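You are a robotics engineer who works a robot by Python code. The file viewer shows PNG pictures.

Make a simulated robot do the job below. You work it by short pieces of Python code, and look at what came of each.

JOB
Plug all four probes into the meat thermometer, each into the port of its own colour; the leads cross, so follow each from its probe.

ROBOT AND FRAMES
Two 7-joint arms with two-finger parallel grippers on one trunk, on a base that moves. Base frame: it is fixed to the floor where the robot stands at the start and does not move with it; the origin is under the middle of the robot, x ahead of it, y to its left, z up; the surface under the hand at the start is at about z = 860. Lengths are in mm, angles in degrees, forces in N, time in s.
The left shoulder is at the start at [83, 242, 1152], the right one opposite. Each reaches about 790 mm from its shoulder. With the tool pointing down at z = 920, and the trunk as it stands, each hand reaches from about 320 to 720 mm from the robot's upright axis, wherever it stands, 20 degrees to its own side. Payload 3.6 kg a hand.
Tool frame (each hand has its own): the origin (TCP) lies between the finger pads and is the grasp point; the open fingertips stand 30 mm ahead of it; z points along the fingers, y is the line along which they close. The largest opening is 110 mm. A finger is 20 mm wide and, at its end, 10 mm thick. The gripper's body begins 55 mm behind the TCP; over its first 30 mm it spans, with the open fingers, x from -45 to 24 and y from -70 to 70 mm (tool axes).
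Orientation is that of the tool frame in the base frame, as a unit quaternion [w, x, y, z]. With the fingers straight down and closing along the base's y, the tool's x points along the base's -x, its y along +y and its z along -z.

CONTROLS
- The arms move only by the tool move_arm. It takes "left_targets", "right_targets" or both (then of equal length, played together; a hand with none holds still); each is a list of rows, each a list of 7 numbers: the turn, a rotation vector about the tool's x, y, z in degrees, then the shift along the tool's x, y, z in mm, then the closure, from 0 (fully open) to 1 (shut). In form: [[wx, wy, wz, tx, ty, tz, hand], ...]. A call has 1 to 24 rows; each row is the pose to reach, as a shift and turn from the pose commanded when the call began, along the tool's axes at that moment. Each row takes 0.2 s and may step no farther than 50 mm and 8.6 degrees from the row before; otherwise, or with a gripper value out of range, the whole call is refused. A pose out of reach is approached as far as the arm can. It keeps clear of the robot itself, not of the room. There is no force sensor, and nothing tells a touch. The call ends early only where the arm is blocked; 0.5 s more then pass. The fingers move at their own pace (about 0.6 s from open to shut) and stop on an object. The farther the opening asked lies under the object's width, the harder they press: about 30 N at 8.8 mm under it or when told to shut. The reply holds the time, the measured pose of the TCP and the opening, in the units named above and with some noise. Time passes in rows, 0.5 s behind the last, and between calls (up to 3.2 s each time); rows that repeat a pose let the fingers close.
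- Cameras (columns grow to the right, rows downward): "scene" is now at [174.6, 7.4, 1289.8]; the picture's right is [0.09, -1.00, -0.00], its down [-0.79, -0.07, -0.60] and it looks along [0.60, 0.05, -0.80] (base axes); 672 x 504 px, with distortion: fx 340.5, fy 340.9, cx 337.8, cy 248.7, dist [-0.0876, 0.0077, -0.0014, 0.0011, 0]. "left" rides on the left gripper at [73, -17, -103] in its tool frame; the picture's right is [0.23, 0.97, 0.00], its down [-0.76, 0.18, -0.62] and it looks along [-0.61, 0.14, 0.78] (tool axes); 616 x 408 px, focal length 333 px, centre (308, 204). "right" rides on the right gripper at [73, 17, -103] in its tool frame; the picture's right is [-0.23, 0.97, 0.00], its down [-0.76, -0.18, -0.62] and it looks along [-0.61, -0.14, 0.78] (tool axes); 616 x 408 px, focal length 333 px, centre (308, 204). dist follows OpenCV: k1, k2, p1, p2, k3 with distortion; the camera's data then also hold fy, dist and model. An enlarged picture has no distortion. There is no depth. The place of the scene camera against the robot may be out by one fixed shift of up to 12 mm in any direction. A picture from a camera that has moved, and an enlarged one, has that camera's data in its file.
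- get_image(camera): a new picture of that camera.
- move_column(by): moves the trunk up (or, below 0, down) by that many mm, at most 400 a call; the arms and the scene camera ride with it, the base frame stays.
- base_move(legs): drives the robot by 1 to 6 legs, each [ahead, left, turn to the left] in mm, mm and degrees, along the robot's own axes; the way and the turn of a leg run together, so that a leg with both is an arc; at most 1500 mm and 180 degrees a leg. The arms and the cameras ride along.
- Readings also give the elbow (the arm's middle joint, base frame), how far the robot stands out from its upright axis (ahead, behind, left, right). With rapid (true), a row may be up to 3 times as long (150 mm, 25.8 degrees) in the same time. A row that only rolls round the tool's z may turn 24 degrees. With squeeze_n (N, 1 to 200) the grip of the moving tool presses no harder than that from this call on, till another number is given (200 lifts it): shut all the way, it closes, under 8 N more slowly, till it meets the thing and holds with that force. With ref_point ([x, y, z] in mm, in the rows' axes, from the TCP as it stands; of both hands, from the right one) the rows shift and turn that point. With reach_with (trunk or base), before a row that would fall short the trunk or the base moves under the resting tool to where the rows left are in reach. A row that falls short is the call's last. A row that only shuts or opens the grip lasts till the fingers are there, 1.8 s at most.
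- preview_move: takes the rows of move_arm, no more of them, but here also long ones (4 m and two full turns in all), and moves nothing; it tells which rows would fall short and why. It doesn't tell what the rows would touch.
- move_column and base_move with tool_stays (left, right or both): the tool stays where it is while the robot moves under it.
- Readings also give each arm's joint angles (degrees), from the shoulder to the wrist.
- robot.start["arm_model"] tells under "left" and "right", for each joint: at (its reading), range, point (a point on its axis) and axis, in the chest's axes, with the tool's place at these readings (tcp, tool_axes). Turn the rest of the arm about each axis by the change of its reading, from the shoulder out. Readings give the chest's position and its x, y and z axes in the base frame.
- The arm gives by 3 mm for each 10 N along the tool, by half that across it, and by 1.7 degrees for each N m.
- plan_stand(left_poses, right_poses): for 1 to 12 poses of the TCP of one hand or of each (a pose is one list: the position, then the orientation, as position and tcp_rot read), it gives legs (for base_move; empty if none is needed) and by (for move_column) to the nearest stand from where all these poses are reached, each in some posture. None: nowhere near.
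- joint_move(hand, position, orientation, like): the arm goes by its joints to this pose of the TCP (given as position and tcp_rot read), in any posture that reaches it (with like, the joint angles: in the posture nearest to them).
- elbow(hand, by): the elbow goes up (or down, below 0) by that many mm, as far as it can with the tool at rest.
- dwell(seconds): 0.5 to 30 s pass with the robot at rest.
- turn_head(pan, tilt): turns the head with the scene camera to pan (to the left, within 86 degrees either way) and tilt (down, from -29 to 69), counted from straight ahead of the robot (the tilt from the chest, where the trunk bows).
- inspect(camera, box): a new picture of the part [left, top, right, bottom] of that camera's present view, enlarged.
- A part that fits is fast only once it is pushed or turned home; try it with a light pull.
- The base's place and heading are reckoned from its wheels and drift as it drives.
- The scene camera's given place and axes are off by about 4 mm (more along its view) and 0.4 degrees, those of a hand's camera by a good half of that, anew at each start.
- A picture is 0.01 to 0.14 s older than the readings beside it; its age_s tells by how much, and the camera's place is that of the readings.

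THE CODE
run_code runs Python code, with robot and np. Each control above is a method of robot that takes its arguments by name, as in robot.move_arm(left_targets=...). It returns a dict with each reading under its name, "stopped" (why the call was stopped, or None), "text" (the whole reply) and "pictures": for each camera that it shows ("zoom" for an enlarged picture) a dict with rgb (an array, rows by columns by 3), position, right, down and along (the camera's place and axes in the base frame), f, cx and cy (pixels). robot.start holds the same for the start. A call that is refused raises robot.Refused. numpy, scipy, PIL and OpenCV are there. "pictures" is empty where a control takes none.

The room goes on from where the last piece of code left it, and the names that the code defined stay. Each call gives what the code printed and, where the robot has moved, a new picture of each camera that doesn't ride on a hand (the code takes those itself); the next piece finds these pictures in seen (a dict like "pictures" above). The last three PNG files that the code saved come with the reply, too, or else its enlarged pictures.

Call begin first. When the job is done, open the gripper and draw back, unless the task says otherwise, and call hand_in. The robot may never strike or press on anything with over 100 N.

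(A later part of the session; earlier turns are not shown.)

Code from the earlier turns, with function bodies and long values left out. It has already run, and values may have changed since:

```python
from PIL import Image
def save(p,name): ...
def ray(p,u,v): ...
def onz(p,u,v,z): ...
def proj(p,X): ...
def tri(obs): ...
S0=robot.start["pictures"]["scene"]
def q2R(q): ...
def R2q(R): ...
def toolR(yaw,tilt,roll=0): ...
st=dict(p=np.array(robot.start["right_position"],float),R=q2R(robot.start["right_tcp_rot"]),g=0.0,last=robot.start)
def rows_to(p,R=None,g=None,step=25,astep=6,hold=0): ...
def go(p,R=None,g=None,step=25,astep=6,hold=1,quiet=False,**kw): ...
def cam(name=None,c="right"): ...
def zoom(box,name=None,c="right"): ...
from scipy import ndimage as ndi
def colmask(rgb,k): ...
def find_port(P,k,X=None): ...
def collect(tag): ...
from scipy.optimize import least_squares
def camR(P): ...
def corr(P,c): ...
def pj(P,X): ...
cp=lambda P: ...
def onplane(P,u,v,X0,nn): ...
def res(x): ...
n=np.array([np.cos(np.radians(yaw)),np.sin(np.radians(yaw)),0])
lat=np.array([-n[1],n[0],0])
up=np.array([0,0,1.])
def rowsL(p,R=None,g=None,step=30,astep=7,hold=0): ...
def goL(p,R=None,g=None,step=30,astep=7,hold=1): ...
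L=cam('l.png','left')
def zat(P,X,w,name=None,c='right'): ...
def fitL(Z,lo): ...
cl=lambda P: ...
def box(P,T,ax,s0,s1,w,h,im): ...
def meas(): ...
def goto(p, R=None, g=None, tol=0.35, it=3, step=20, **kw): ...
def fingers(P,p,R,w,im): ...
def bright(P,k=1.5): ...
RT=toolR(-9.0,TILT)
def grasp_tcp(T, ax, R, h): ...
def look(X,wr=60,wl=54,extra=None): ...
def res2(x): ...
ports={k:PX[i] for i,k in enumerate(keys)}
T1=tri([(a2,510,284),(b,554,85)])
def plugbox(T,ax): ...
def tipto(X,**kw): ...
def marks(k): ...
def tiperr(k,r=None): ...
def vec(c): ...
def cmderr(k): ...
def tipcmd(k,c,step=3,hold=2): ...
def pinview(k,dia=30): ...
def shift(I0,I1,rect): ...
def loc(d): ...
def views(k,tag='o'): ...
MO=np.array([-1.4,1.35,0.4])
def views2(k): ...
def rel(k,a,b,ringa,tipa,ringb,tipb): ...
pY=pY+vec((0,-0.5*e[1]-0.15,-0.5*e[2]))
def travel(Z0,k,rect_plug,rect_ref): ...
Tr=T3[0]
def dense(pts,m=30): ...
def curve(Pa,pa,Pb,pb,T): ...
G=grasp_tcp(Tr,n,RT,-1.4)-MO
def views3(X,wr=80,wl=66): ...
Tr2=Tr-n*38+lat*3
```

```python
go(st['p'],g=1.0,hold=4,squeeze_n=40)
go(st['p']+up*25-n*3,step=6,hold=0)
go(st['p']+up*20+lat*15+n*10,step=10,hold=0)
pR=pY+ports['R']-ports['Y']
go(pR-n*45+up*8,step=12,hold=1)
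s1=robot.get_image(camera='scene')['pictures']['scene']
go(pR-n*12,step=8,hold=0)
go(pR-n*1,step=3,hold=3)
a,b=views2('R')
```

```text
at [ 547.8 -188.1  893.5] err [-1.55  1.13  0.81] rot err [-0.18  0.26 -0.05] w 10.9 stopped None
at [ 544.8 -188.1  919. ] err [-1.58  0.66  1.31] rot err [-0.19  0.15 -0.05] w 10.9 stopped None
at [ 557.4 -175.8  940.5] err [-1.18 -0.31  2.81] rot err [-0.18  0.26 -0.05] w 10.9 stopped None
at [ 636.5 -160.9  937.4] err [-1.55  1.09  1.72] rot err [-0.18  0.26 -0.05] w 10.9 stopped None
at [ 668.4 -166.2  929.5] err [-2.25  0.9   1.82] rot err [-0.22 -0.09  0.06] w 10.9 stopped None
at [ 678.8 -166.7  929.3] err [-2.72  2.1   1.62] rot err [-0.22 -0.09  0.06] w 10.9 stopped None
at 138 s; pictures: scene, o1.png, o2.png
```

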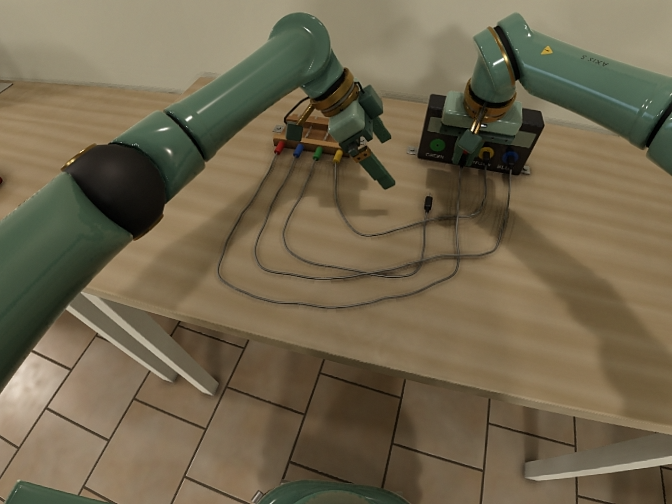

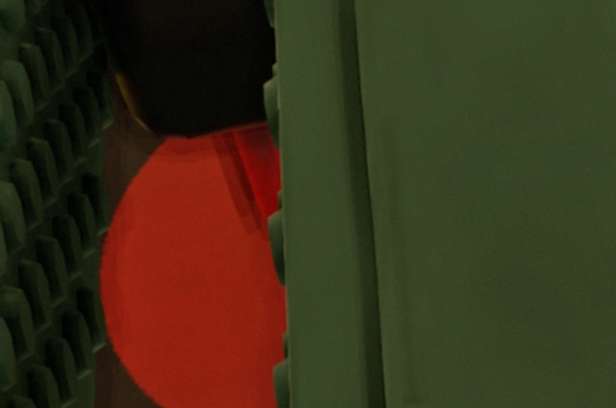

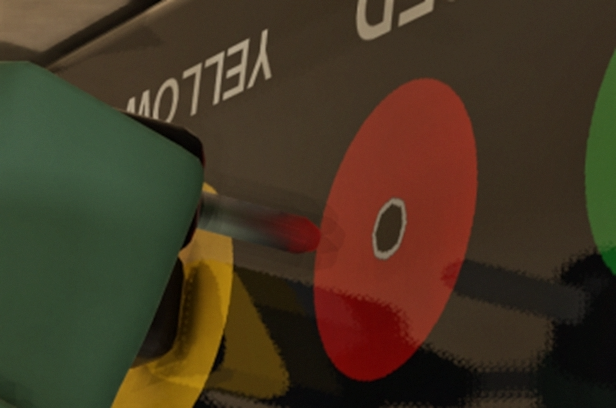

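```python
def discfit(P,k,pts,dia=None):
    def rs(x):
        D=np.array([loc(onplane(P,u,v,ports[k],n)-ports[k])[1:] for u,v in pts])
        return np.linalg.norm(D-x[:2],axis=1)-(x[2] if dia is None else dia)/2
    s=least_squares(rs,[0,0,28.],loss='soft_l1',f_scale=0.1); 
    return s.x,pj(P,ports[k]+s.x[0]*lat+s.x[1]*up)[0],np.abs(s.fun).mean()
def rim(P,k,v0,v1):
    m=ndi.binary_opening(colmask(P['rgb'],k),iterations=2)
    return [(np.argmax(m[v])-0.5,v) for v in range(v0,v1,4) if m[v].any()]
print(discfit(b,'R',[(425,78),(476,170),(368,381),(314,290),(345,150),(445,305)]))
pts=rim(a,'R',150,400); print(pts[::8]); f=discfit(a,'R',pts,28); print(f, discfit(a,'R',pts))
e=rel('R',a,b,f[1],(288,200),(389,228.5),(303,235))
```

```text
(array([ 2.14,  1.3 , 27.69]), array([391.68, 228.8 ]), np.float64(0.0807147611530592))
[(np.float64(157.5), 150), (np.float64(132.5), 182), (np.float64(116.5), 214), (np.float64(105.5), 246), (np.float64(101.5), 278), (np.float64(105.5), 310), (np.float64(112.5), 342), (np.float64(130.5), 374)]
(array([ 0.75,  1.47, 28.  ]), array([334.69, 248.15]), np.float64(0.03609531581880901)) (array([ 0.93,  1.49, 28.34]), array([337.75, 247.8 ]), np.float64(0.03434908406843014))
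ball centre rel. hole [-7.85 -1.34  2.06] [0.0980044981404304, 0.0980044981402601]
at 138 s; pictures: none, as the robot has not moved
```

```python
pR=pR+vec((0,0.7,-1.7))
go(pR+n*1.5,step=1.5,hold=3)
a,b=views2('R')
f=discfit(a,'R',rim(a,'R',170,400),27.8); print(f)
```

```text
at [ 681.7 -166.8  927.2] err [-2.4   1.69  1.22] rot err [-0.1   0.02  0.07] w 10.9 stopped None
(array([ 0.15,  1.03, 28.  ]), array([325.11, 240.25]), np.float64(0.3073585199278891))
at 139 s; pictures: scene, o1.png, o2.png
```

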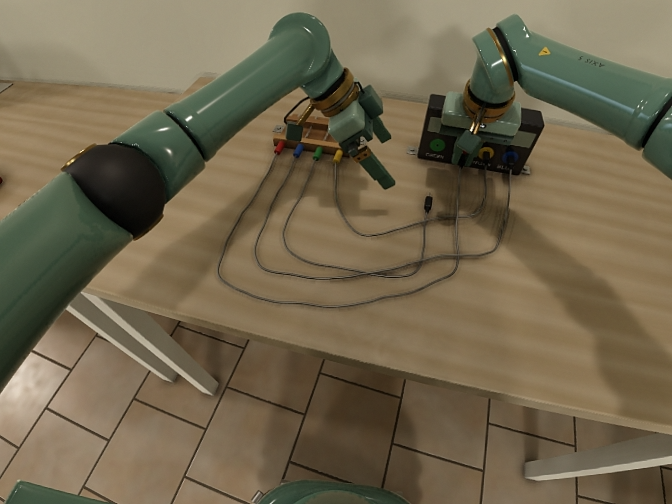

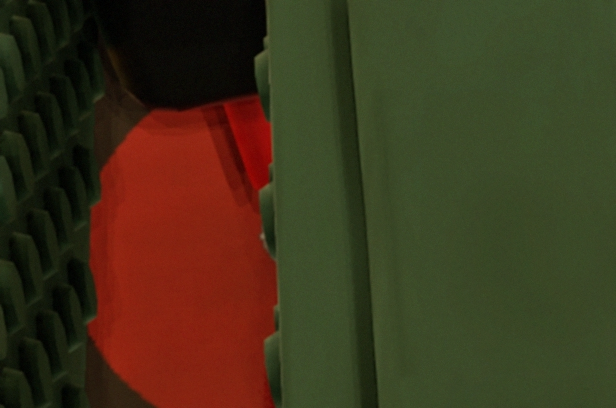

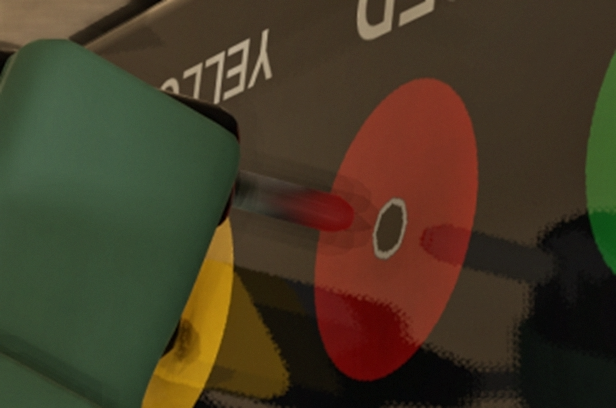

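```python
f=discfit(a,'R',rim(a,'R',118,165)+rim(a,'R',338,404),27.8); print(f)
e=rel('R',a,b,f[1],(282,168),(389.5,228.5),(337,213))
assert abs(e[1])<1 and abs(e[2])<1
pR=pR+vec((0,-0.5*e[1],-0.5*e[2]))
sR=1.5-e[0]+11.8; print("seat at",sR)
go(pR+n*(sR-10),step=1.0,hold=2)
a,b=views2('R')
```

```text
(array([-0.57,  0.1 , 28.  ]), array([311.44, 229.39]), np.float64(0.04550855094179358))
ball centre rel. hole [-5.2  -0.59 -0.51] [0.16532604058938544, 0.16532604058942296]
seat at 18.501036247263084
at [ 689.4 -169.   927.1] err [-1.66  0.29  0.86] rot err [-0.1   0.02  0.07] w 10.9 stopped None
at 141 s; pictures: scene, o1.png, o2.png
```

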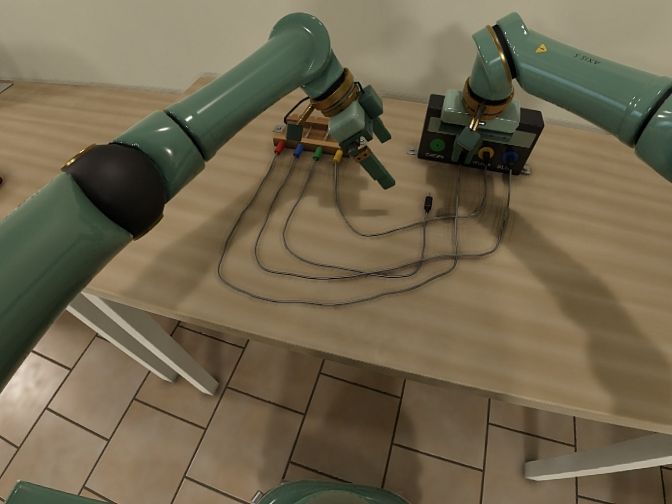

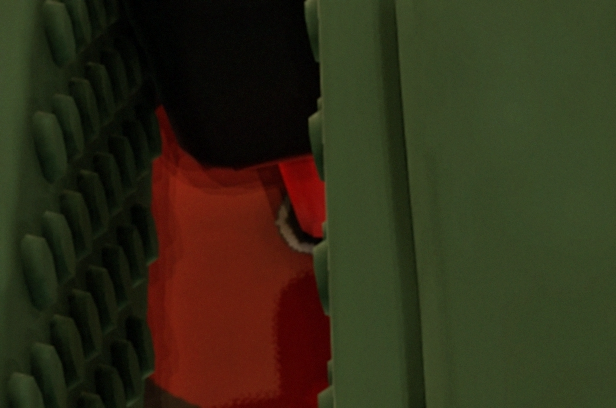

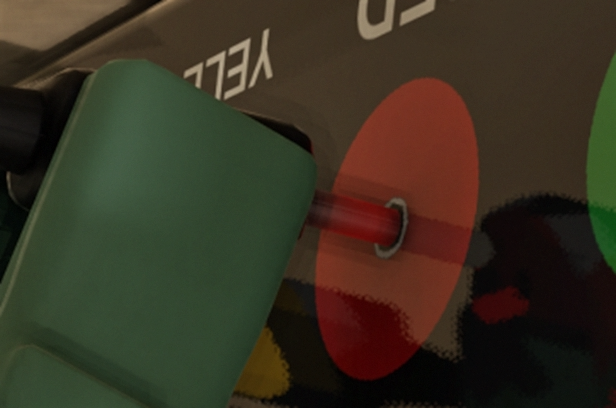

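```python
for s_ in (sR-4,sR+1.5,sR+4.5):
    r=go(pR+n*s_,step=0.9,hold=2)
a,b=views3(ports['R']-n*16,60,50)
print([pj(b,ports['R']-n*s_)[0] for s_ in (0,34,35,36,37)],pj(b,ports['G'])[0])
```

```text
at [ 694.3 -168.3  927.3] err [-2.69  1.92  1.06] rot err [-0.05  0.25 -0.15] w 10.9 stopped None
at [ 698.2 -168.5  926.9] err [-4.22  2.57  0.66] rot err [ 0.07  0.47 -0.02] w 10.9 stopped None
at [ 700.3 -170.8  927.1] err [-5.09  0.73  0.86] rot err [ 0.09  0.7  -0.02] w 10.9 stopped None
[array([418.09, 224.02]), array([211.51, 171.29]), array([205.19, 169.68]), array([198.86, 168.06]), array([192.51, 166.44])] [598.58 156.06]
at 146 s; pictures: scene, o1.png, o2.png
```

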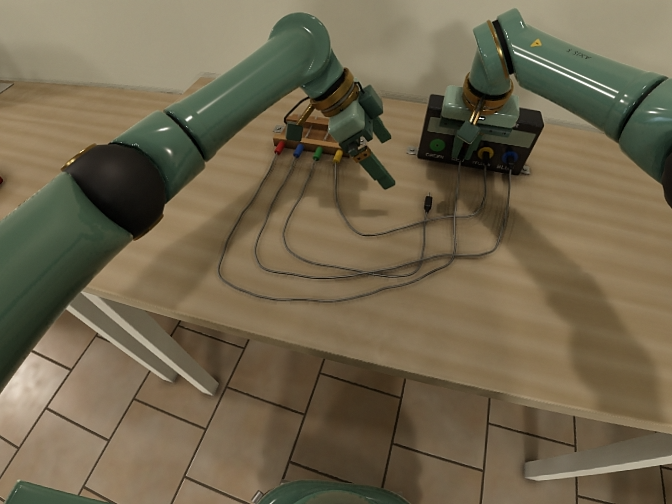

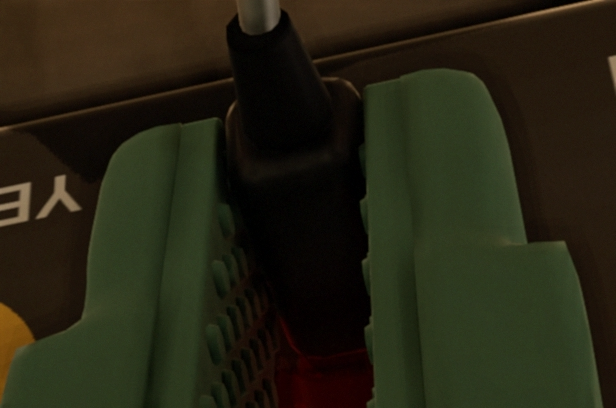

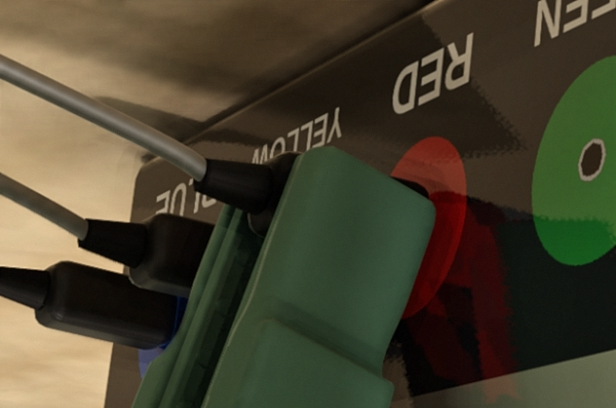

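```python
go(pR+n*(sR-1.8),step=1.5,hold=2)
go(pR+n*(sR+0.2),step=1.5,hold=1)
go(st['p'],g=0.78,hold=3)
go(st['p']+up*28-n*12,step=8)
Tg=T1[0]
G=grasp_tcp(Tg,n,RT,-1.4)-MO
go(G+up*60,step=15,hold=0)
go(G+up*14,step=8,hold=3)
a,b,p,R=look(Tg-26*n+up*3,100,90,extra=plugbox(Tg,n))
b=zat(cl(L),ports['R']-n*18,54,c='left');Image.fromarray(bright(b,1.4)).save('o3.png'); b=cl(b)
print([pj(b,ports['R']-n*s_)[0] for s_ in (0,34,35,36,37)],pj(b,ports['G'])[0])
```

```text
at [ 699.9 -170.9  926.7] err [ 0.74 -0.34  0.46] rot err [ 0.01 -0.22 -0.02] w 10.9 stopped None
at [ 700.1 -171.   926.8] err [-1.04 -0.14  0.56] rot err [ 0.14 -0.   -0.01] w 10.9 stopped None
at [ 699.9 -169.8  925.9] err [-1.24  1.06 -0.34] rot err [ 0.15  0.13 -0.  ] w 23.6 stopped None
at [ 688.  -168.4  953. ] err [-1.28  0.61 -1.24] rot err [ 0.14 -0.   -0.01] w 23.6 stopped None
at [ 597.6 -109.9  953.1] err [-2.69 -0.91  0.18] rot err [ 0.14 -0.12 -0.01] w 23.6 stopped None
at [ 599.2 -107.7  906.9] err [-1.09  1.29 -0.02] rot err [ 0.15  0.13 -0.  ] w 23.6 stopped None
[array([409.16, 232.77]), array([219.25, 184.44]), array([213.44, 182.97]), array([207.62, 181.49]), array([201.78, 180.  ])] [573.08 172.15]
at 155 s; pictures: scene, o1.png, o2.png, o3.png
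```

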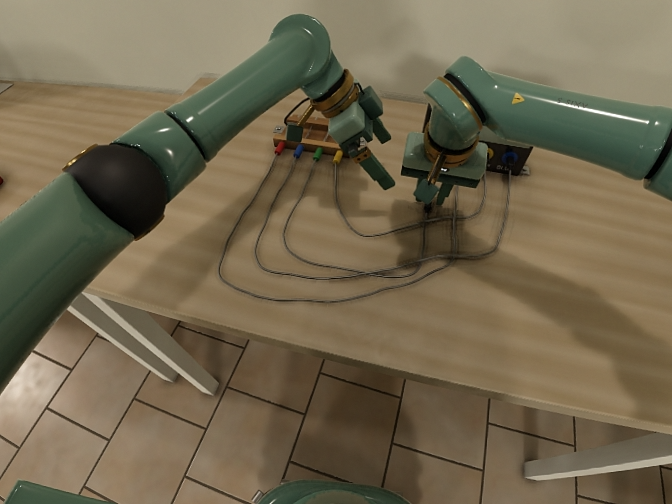

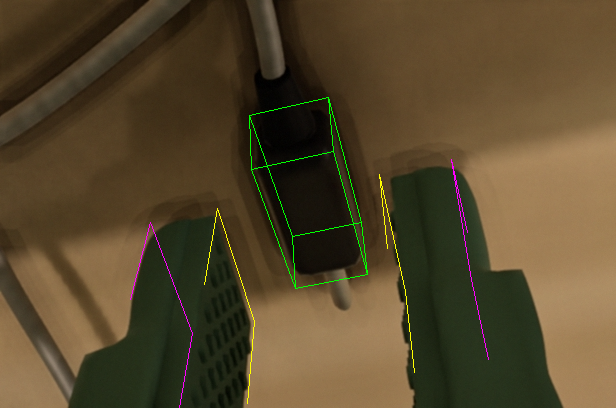

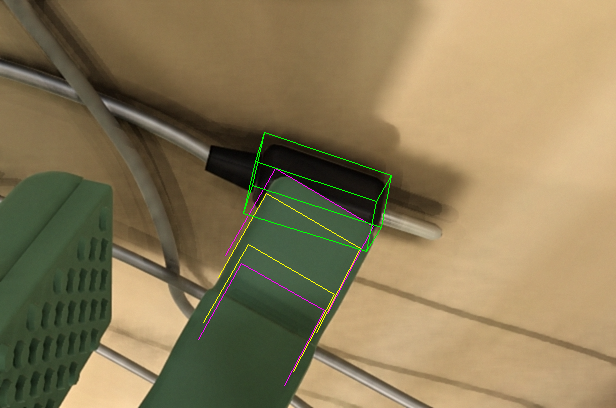

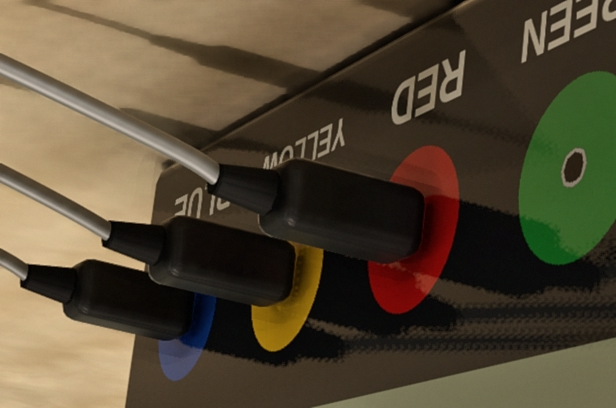

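```python
go(G-n*0.5,step=4,hold=2)
go(st['p'],g=1.0,hold=5,squeeze_n=40)
a,b=views3(Tg-n*20+up*3,70,80); Image.fromarray(bright(b,1.3)).save('o3.png')
pG=pR+ports['G']-ports['R']+up*0.6
go(st['p']+up*10+n*15,step=5,hold=0)
go(pG-n*14,step=8,hold=0)
go(pG-n*1,step=3,hold=3)
a,b=views2('G')
```

```text
at [ 598.6 -107.7  892.8] err [-1.19  1.21 -0.12] rot err [ 0.15  0.13 -0.  ] w 23.6 stopped None
at [ 599.  -108.1  891.8] err [-0.79  0.81 -1.12] rot err [ 0.15  0.13 -0.  ] w 10.9 stopped None
at [ 614.5 -111.5  903.7] err [-0.11 -0.27  0.78] rot err [0.04 0.25 0.1 ] w 10.9 stopped None
at [ 674.1 -121.6  928. ] err [-1.61 -0.18  1.13] rot err [0.02 0.25 0.21] w 10.9 stopped None
at [ 687.2 -123.3  927.2] err [-1.35  0.13  0.33] rot err [0.03 0.14 0.1 ] w 10.9 stopped None
at 163 s; pictures: scene, o3.png, o1.png, o2.png
```

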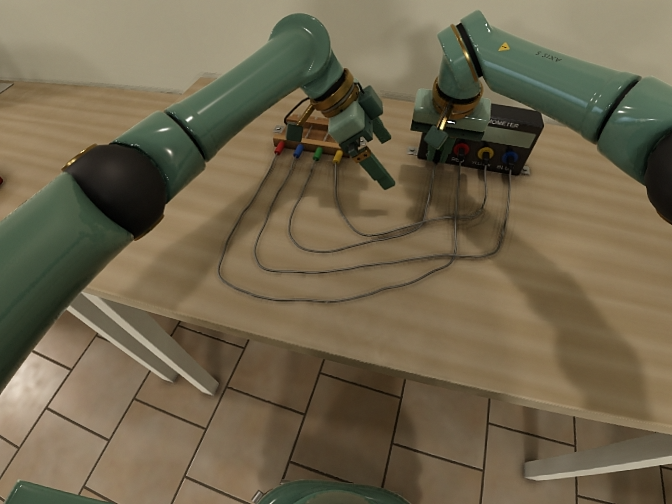

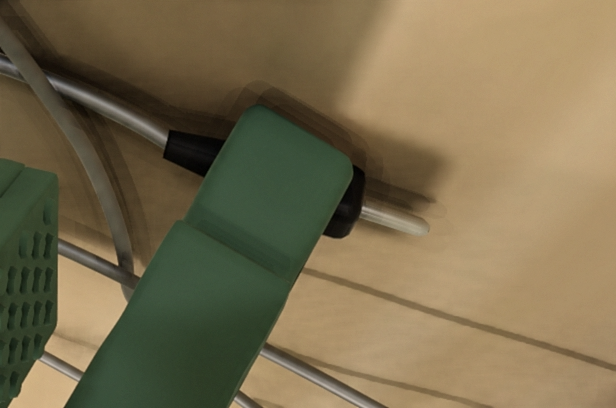

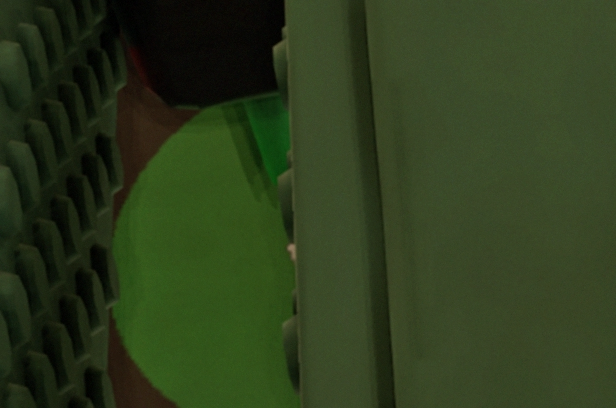

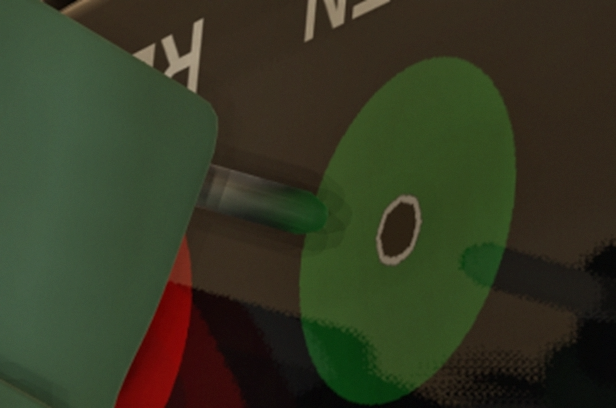

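```python
f=discfit(a,'G',[(200,111),(175,133),(150,160),(130,197),(117,240),(113,290),(121,338),(140,372),(170,402)],27.8); print(f)
e=rel('G',a,b,f[1],(300,165),(399,230),(304,212))
pG=pG+vec((0,-0.7*e[1],-0.7*e[2]))
go(pG+n*2,step=1.5,hold=3)
a,b=views2('G')
```

```text
(array([ 1.27,  1.41, 28.  ]), array([338.13, 242.56]), np.float64(0.11665678160827338))
ball centre rel. hole [-8.27 -0.66  0.33] [0.09028816590725536, 0.090288165907333]
at [ 690.3 -122.   927.9] err [-1.29  1.44  1.27] rot err [0.03 0.14 0.1 ] w 10.9 stopped None
at 164 s; pictures: scene, o1.png, o2.png
```

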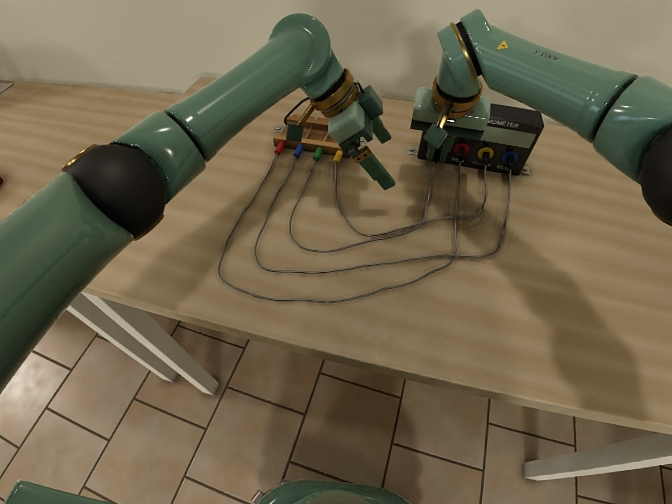

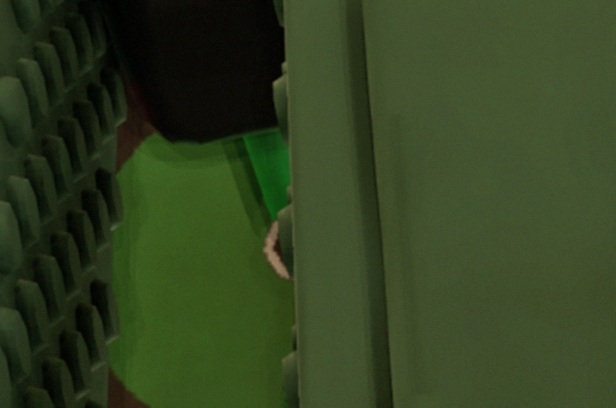

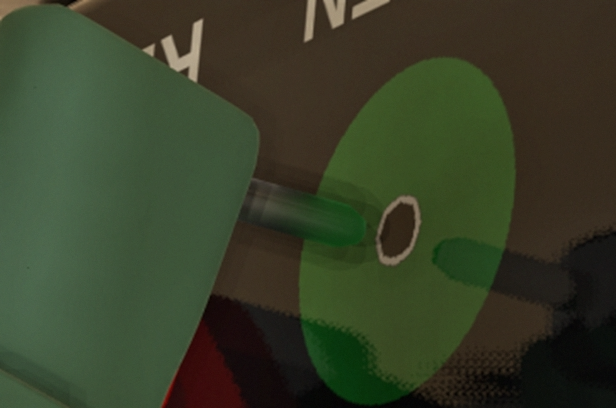

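```python
e=rel('G',a,b,(305,244),(298,202),(398.5,230),(344,223))
assert abs(e[1])<1.3 and abs(e[2])<1.3
pG=pG+vec((0,-0.5*e[1],-0.5*e[2]))
sG=2-e[0]+11.8; print("seat at",sG)
go(pG+n*(sG-10),step=1.0,hold=2)
a,b=views2('G')
```

```text
ball centre rel. hole [-5.28  0.55  0.89] [0.04105549838677001, 0.04105549838683517]
seat at 19.07701988707475
at [ 697.5 -124.2  926. ] err [-1.04  0.6  -0.19] rot err [0.16 0.35 0.11] w 10.9 stopped None
at 166 s; pictures: scene, o1.png, o2.png
```

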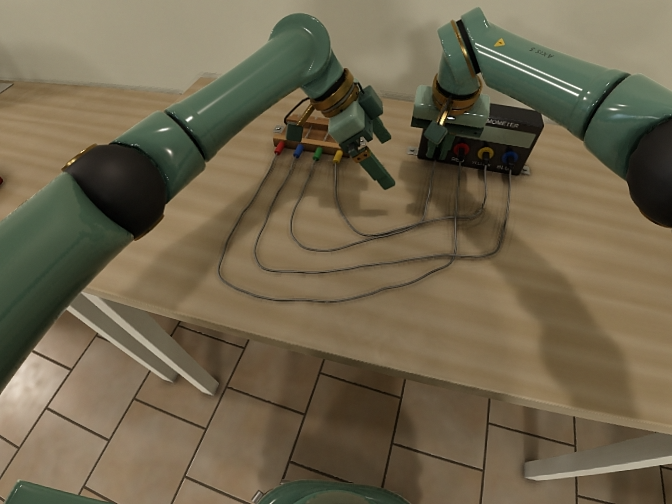

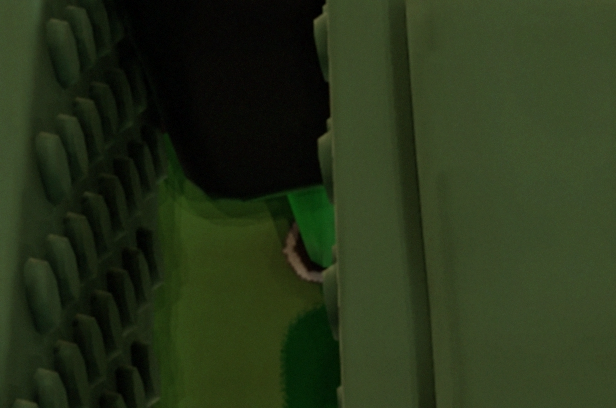

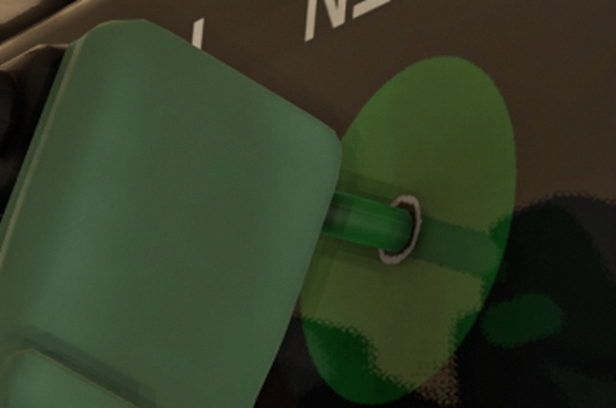

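```python
for s_ in (sG-4,sG+1.5,sG+4.3):
    r=go(pG+n*s_,step=0.9,hold=2)
a,b=views3(ports['G']-n*22,60,66)
print([pj(b,ports['G']-n*s_)[0] for s_ in (0,34,35,36,37)],pj(b,ports['R']-n*35)[0],pj(b,ports['Y']-n*35)[0])
```

```text
at [ 701.  -125.5  925.4] err [-3.46  0.23 -0.79] rot err [0.27 0.34 0.12] w 10.9 stopped None
at [ 706.4 -124.8  926.9] err [-3.5   1.78  0.71] rot err [ 0.21  0.69 -0.12] w 10.9 stopped None
at [ 707.9 -125.8  925.4] err [-4.76  1.22 -0.79] rot err [0.31 0.68 0.01] w 10.9 stopped None
[array([428.1 , 233.02]), array([253.16, 184.89]), array([247.77, 183.41]), array([242.38, 181.93]), array([236.96, 180.44])] [132.57 242.97] [ 45.22 288.01]
at 172 s; pictures: scene, o1.png, o2.png
```

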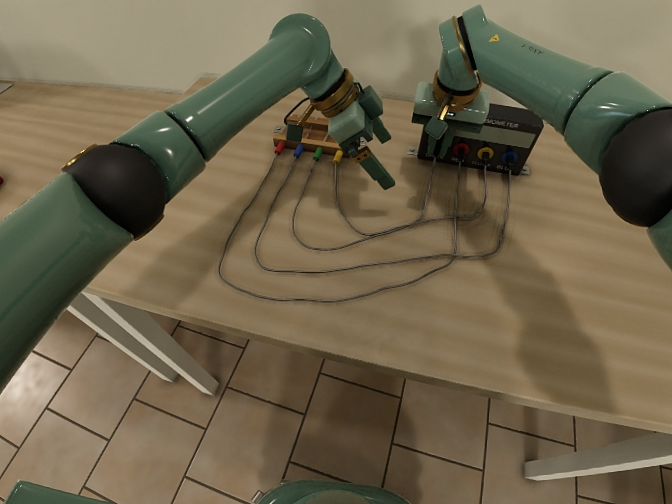

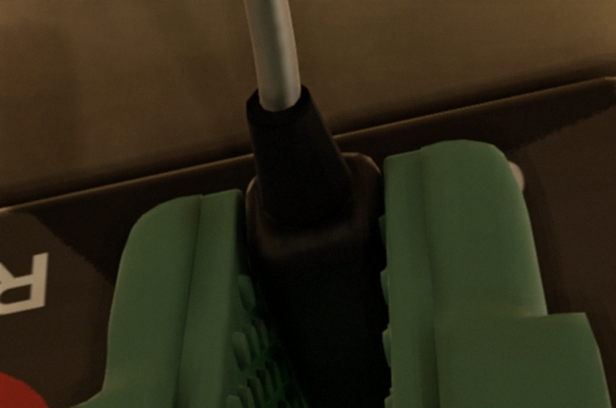

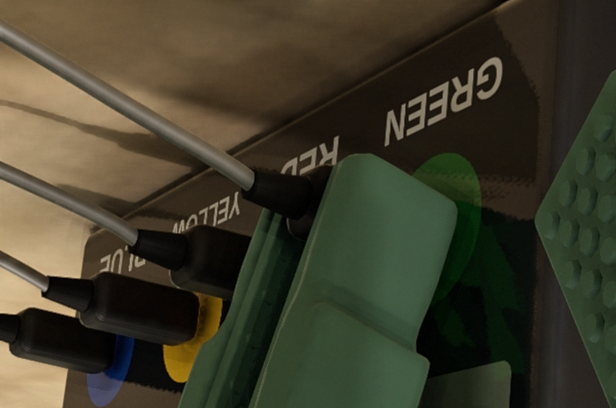

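```python
go(pG+n*(sG-1.8),step=1.5,hold=2)
go(pG+n*(sG+0.2),step=1.5,hold=1)
go(st['p'],g=0.78,hold=3)
go(st['p']+up*30-n*14,step=8)
go([620,-190,985],g=0.0,step=15,hold=3)
b=zat(cl(L),ports['R']-n*16,75,c='left');Image.fromarray(bright(b,1.4)).save('o2.png'); b=cl(b)
print([pj(b,ports[k]-n*35)[0] for k in ports])
a=zat(cp(cam()),(ports['R']+ports['Y'])/2-n*15,130);Image.fromarray(bright(a,1.8)).save('o1.png')
```

```text
at [ 707.5 -125.8  924.9] err [ 0.86  0.27 -1.29] rot err [ 0.02 -0.11 -0.02] w 10.9 stopped None
at [ 707.7 -125.8  925.1] err [-0.91  0.58 -1.09] rot err [ 0.16  0.24 -0.  ] w 10.9 stopped None
at [ 708.1 -125.8  925.7] err [-0.51  0.58 -0.49] rot err [0.04 0.25 0.1 ] w 25.1 stopped None
at [ 693.8 -123.2  957.1] err [-0.98  1.02  0.91] rot err [0.04 0.25 0.1 ] w 25.1 stopped None
at [ 619.5 -190.3  987.3] err [-0.5 -0.3  2.3] rot err [ 0.14 -0.   -0.01] w 110.0 stopped None
[array([335.14, 133.82]), array([234.46, 186.07]), array([158.06, 225.62]), array([ 98.18, 256.57])]
at 179 s; pictures: scene, o2.png, o1.png
```

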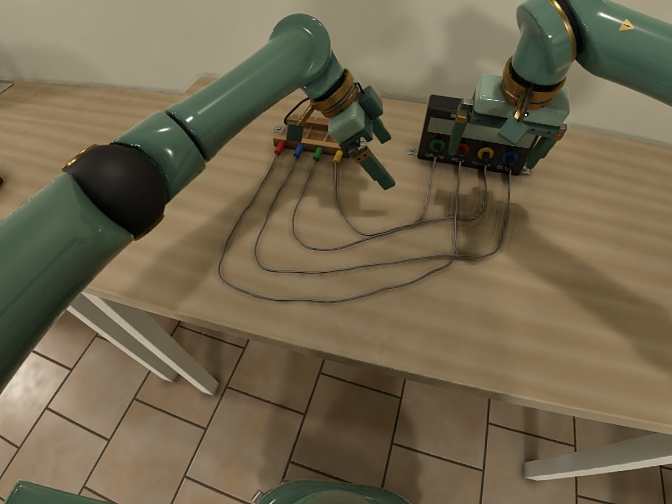

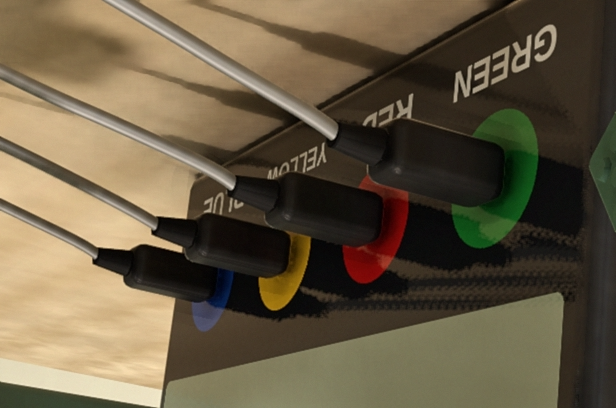

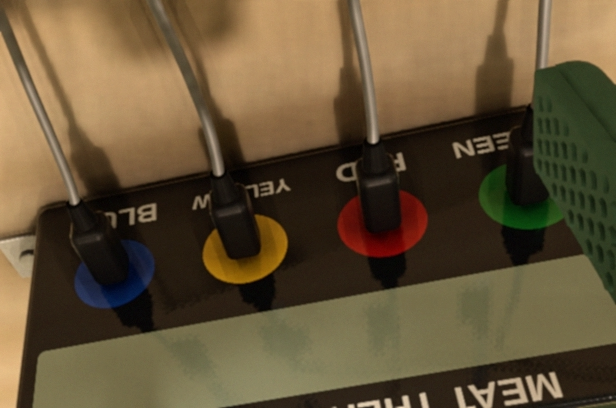

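```python
print(onz(S0,400,99,860))
go([520,-260,1100],toolR(0,5),step=20,hold=1)
goL([645,0,1000],toolR(-92,30))
rows,*_=rowsL([735,5,1000],toolR(-104,20)); pv=robot.preview_move(left_targets=rows)["text"]; print(pv)
if 'every row is in reach' in pv:
    goL([735,5,1000],toolR(-104,20),step=15,hold=4)
    L3=cam('l.png','left'); print(loc(L3['position']-ports['G']))
    b=zat(cl(L3),ports['R']-n*12,70,c='left');Image.fromarray(bright(b,1.5)).save('o2.png')
```

```text
[965.03 -72.72 860.  ]
at [ 521.7 -258.3 1101.8] err [1.7 1.7 1.8] rot err [ 0.12 -0.04 -0.22] w 110.0 stopped None
L at [ 642.    -1.5 1001.7] err [-3.  -1.5  1.7] rot err [ 0.15 -0.19  0.04] stopped None [90.7, 2.8, -58.9, 42.9, 118.0, -104.0, -23.3] [396.1, 230.4, 1117.8]
left hand would fall short: row 1, 2, 3, 4 (row 1: the arm is stretched; short by 4.0 mm and 1.0 degrees; no clear posture reaches the last pose from here; it does with the base 200.0 mm ahead and 0.0 to the left; with reach_with the robot looks for a place from which the rows are in reach)
at 182 s; pictures: scene
```

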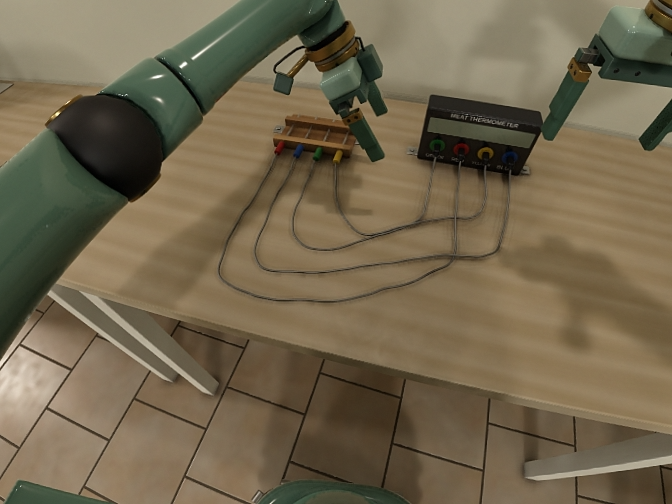

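```python
goL([520,130,1130],toolR(-45,10),hold=0)
goL([460,200,1170],toolR(0,0),hold=2)
robot.dwell(seconds=3)
z=zoom([400,85,560,205],'z1.png','scene'); z=zoom([205,100,545,330],'z2.png','scene'); z=zoom([340,190,520,290],'z3.png','scene')
```

```text
L at [ 516.1  128.8 1130.1] err [-3.9 -1.2  0.1] rot err [ 0.05 -0.34 -0.33] stopped None [115.4, 33.4, -80.6, 95.0, 141.6, -119.2, 59.3] [347.6, 393.3, 1229.3]
L at [ 457.4  200.9 1172.4] err [-2.6  0.9  2.4] rot err [-0.11  0.    0.  ] stopped None [137.9, 41.6, -101.3, 100.0, 162.7, -123.0, 100.7] [284.2, 426.9, 1299.9]
at 189 s; pictures: scene, z1.png, z2.png, z3.png
```

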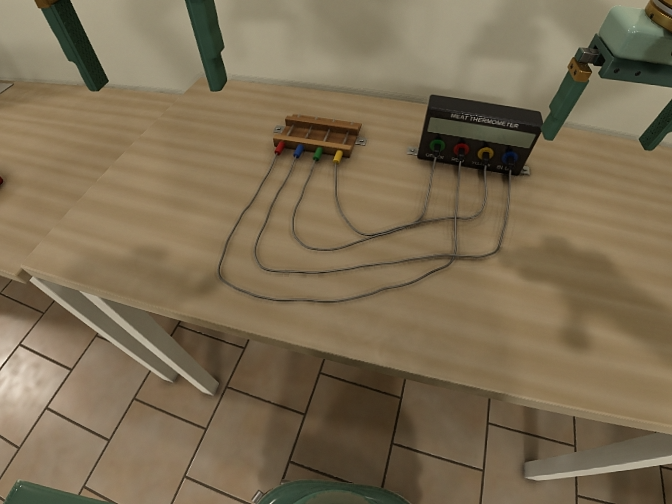

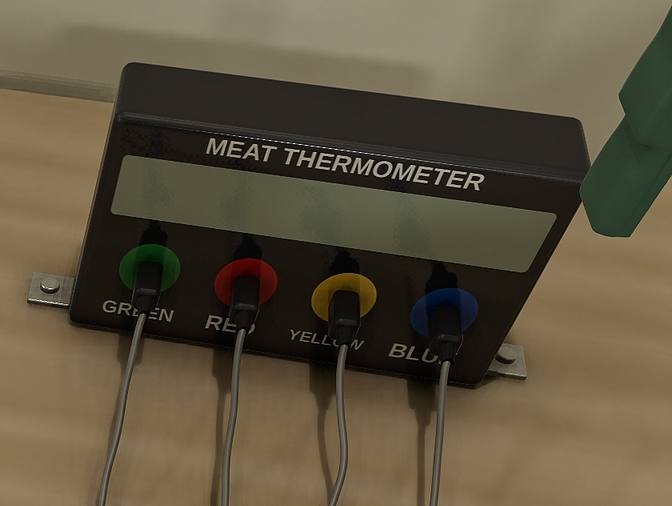

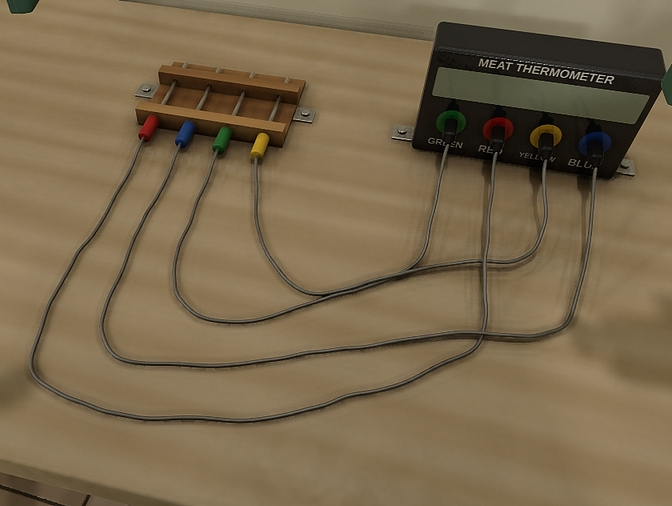

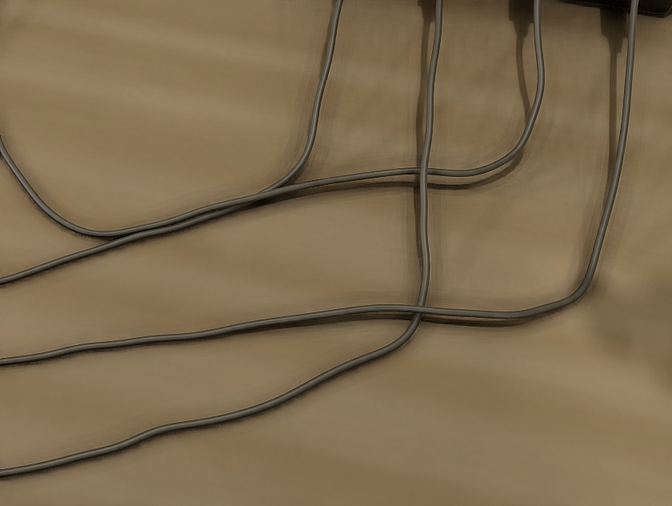

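Request:
hand_in()

```text
Handed in.
```

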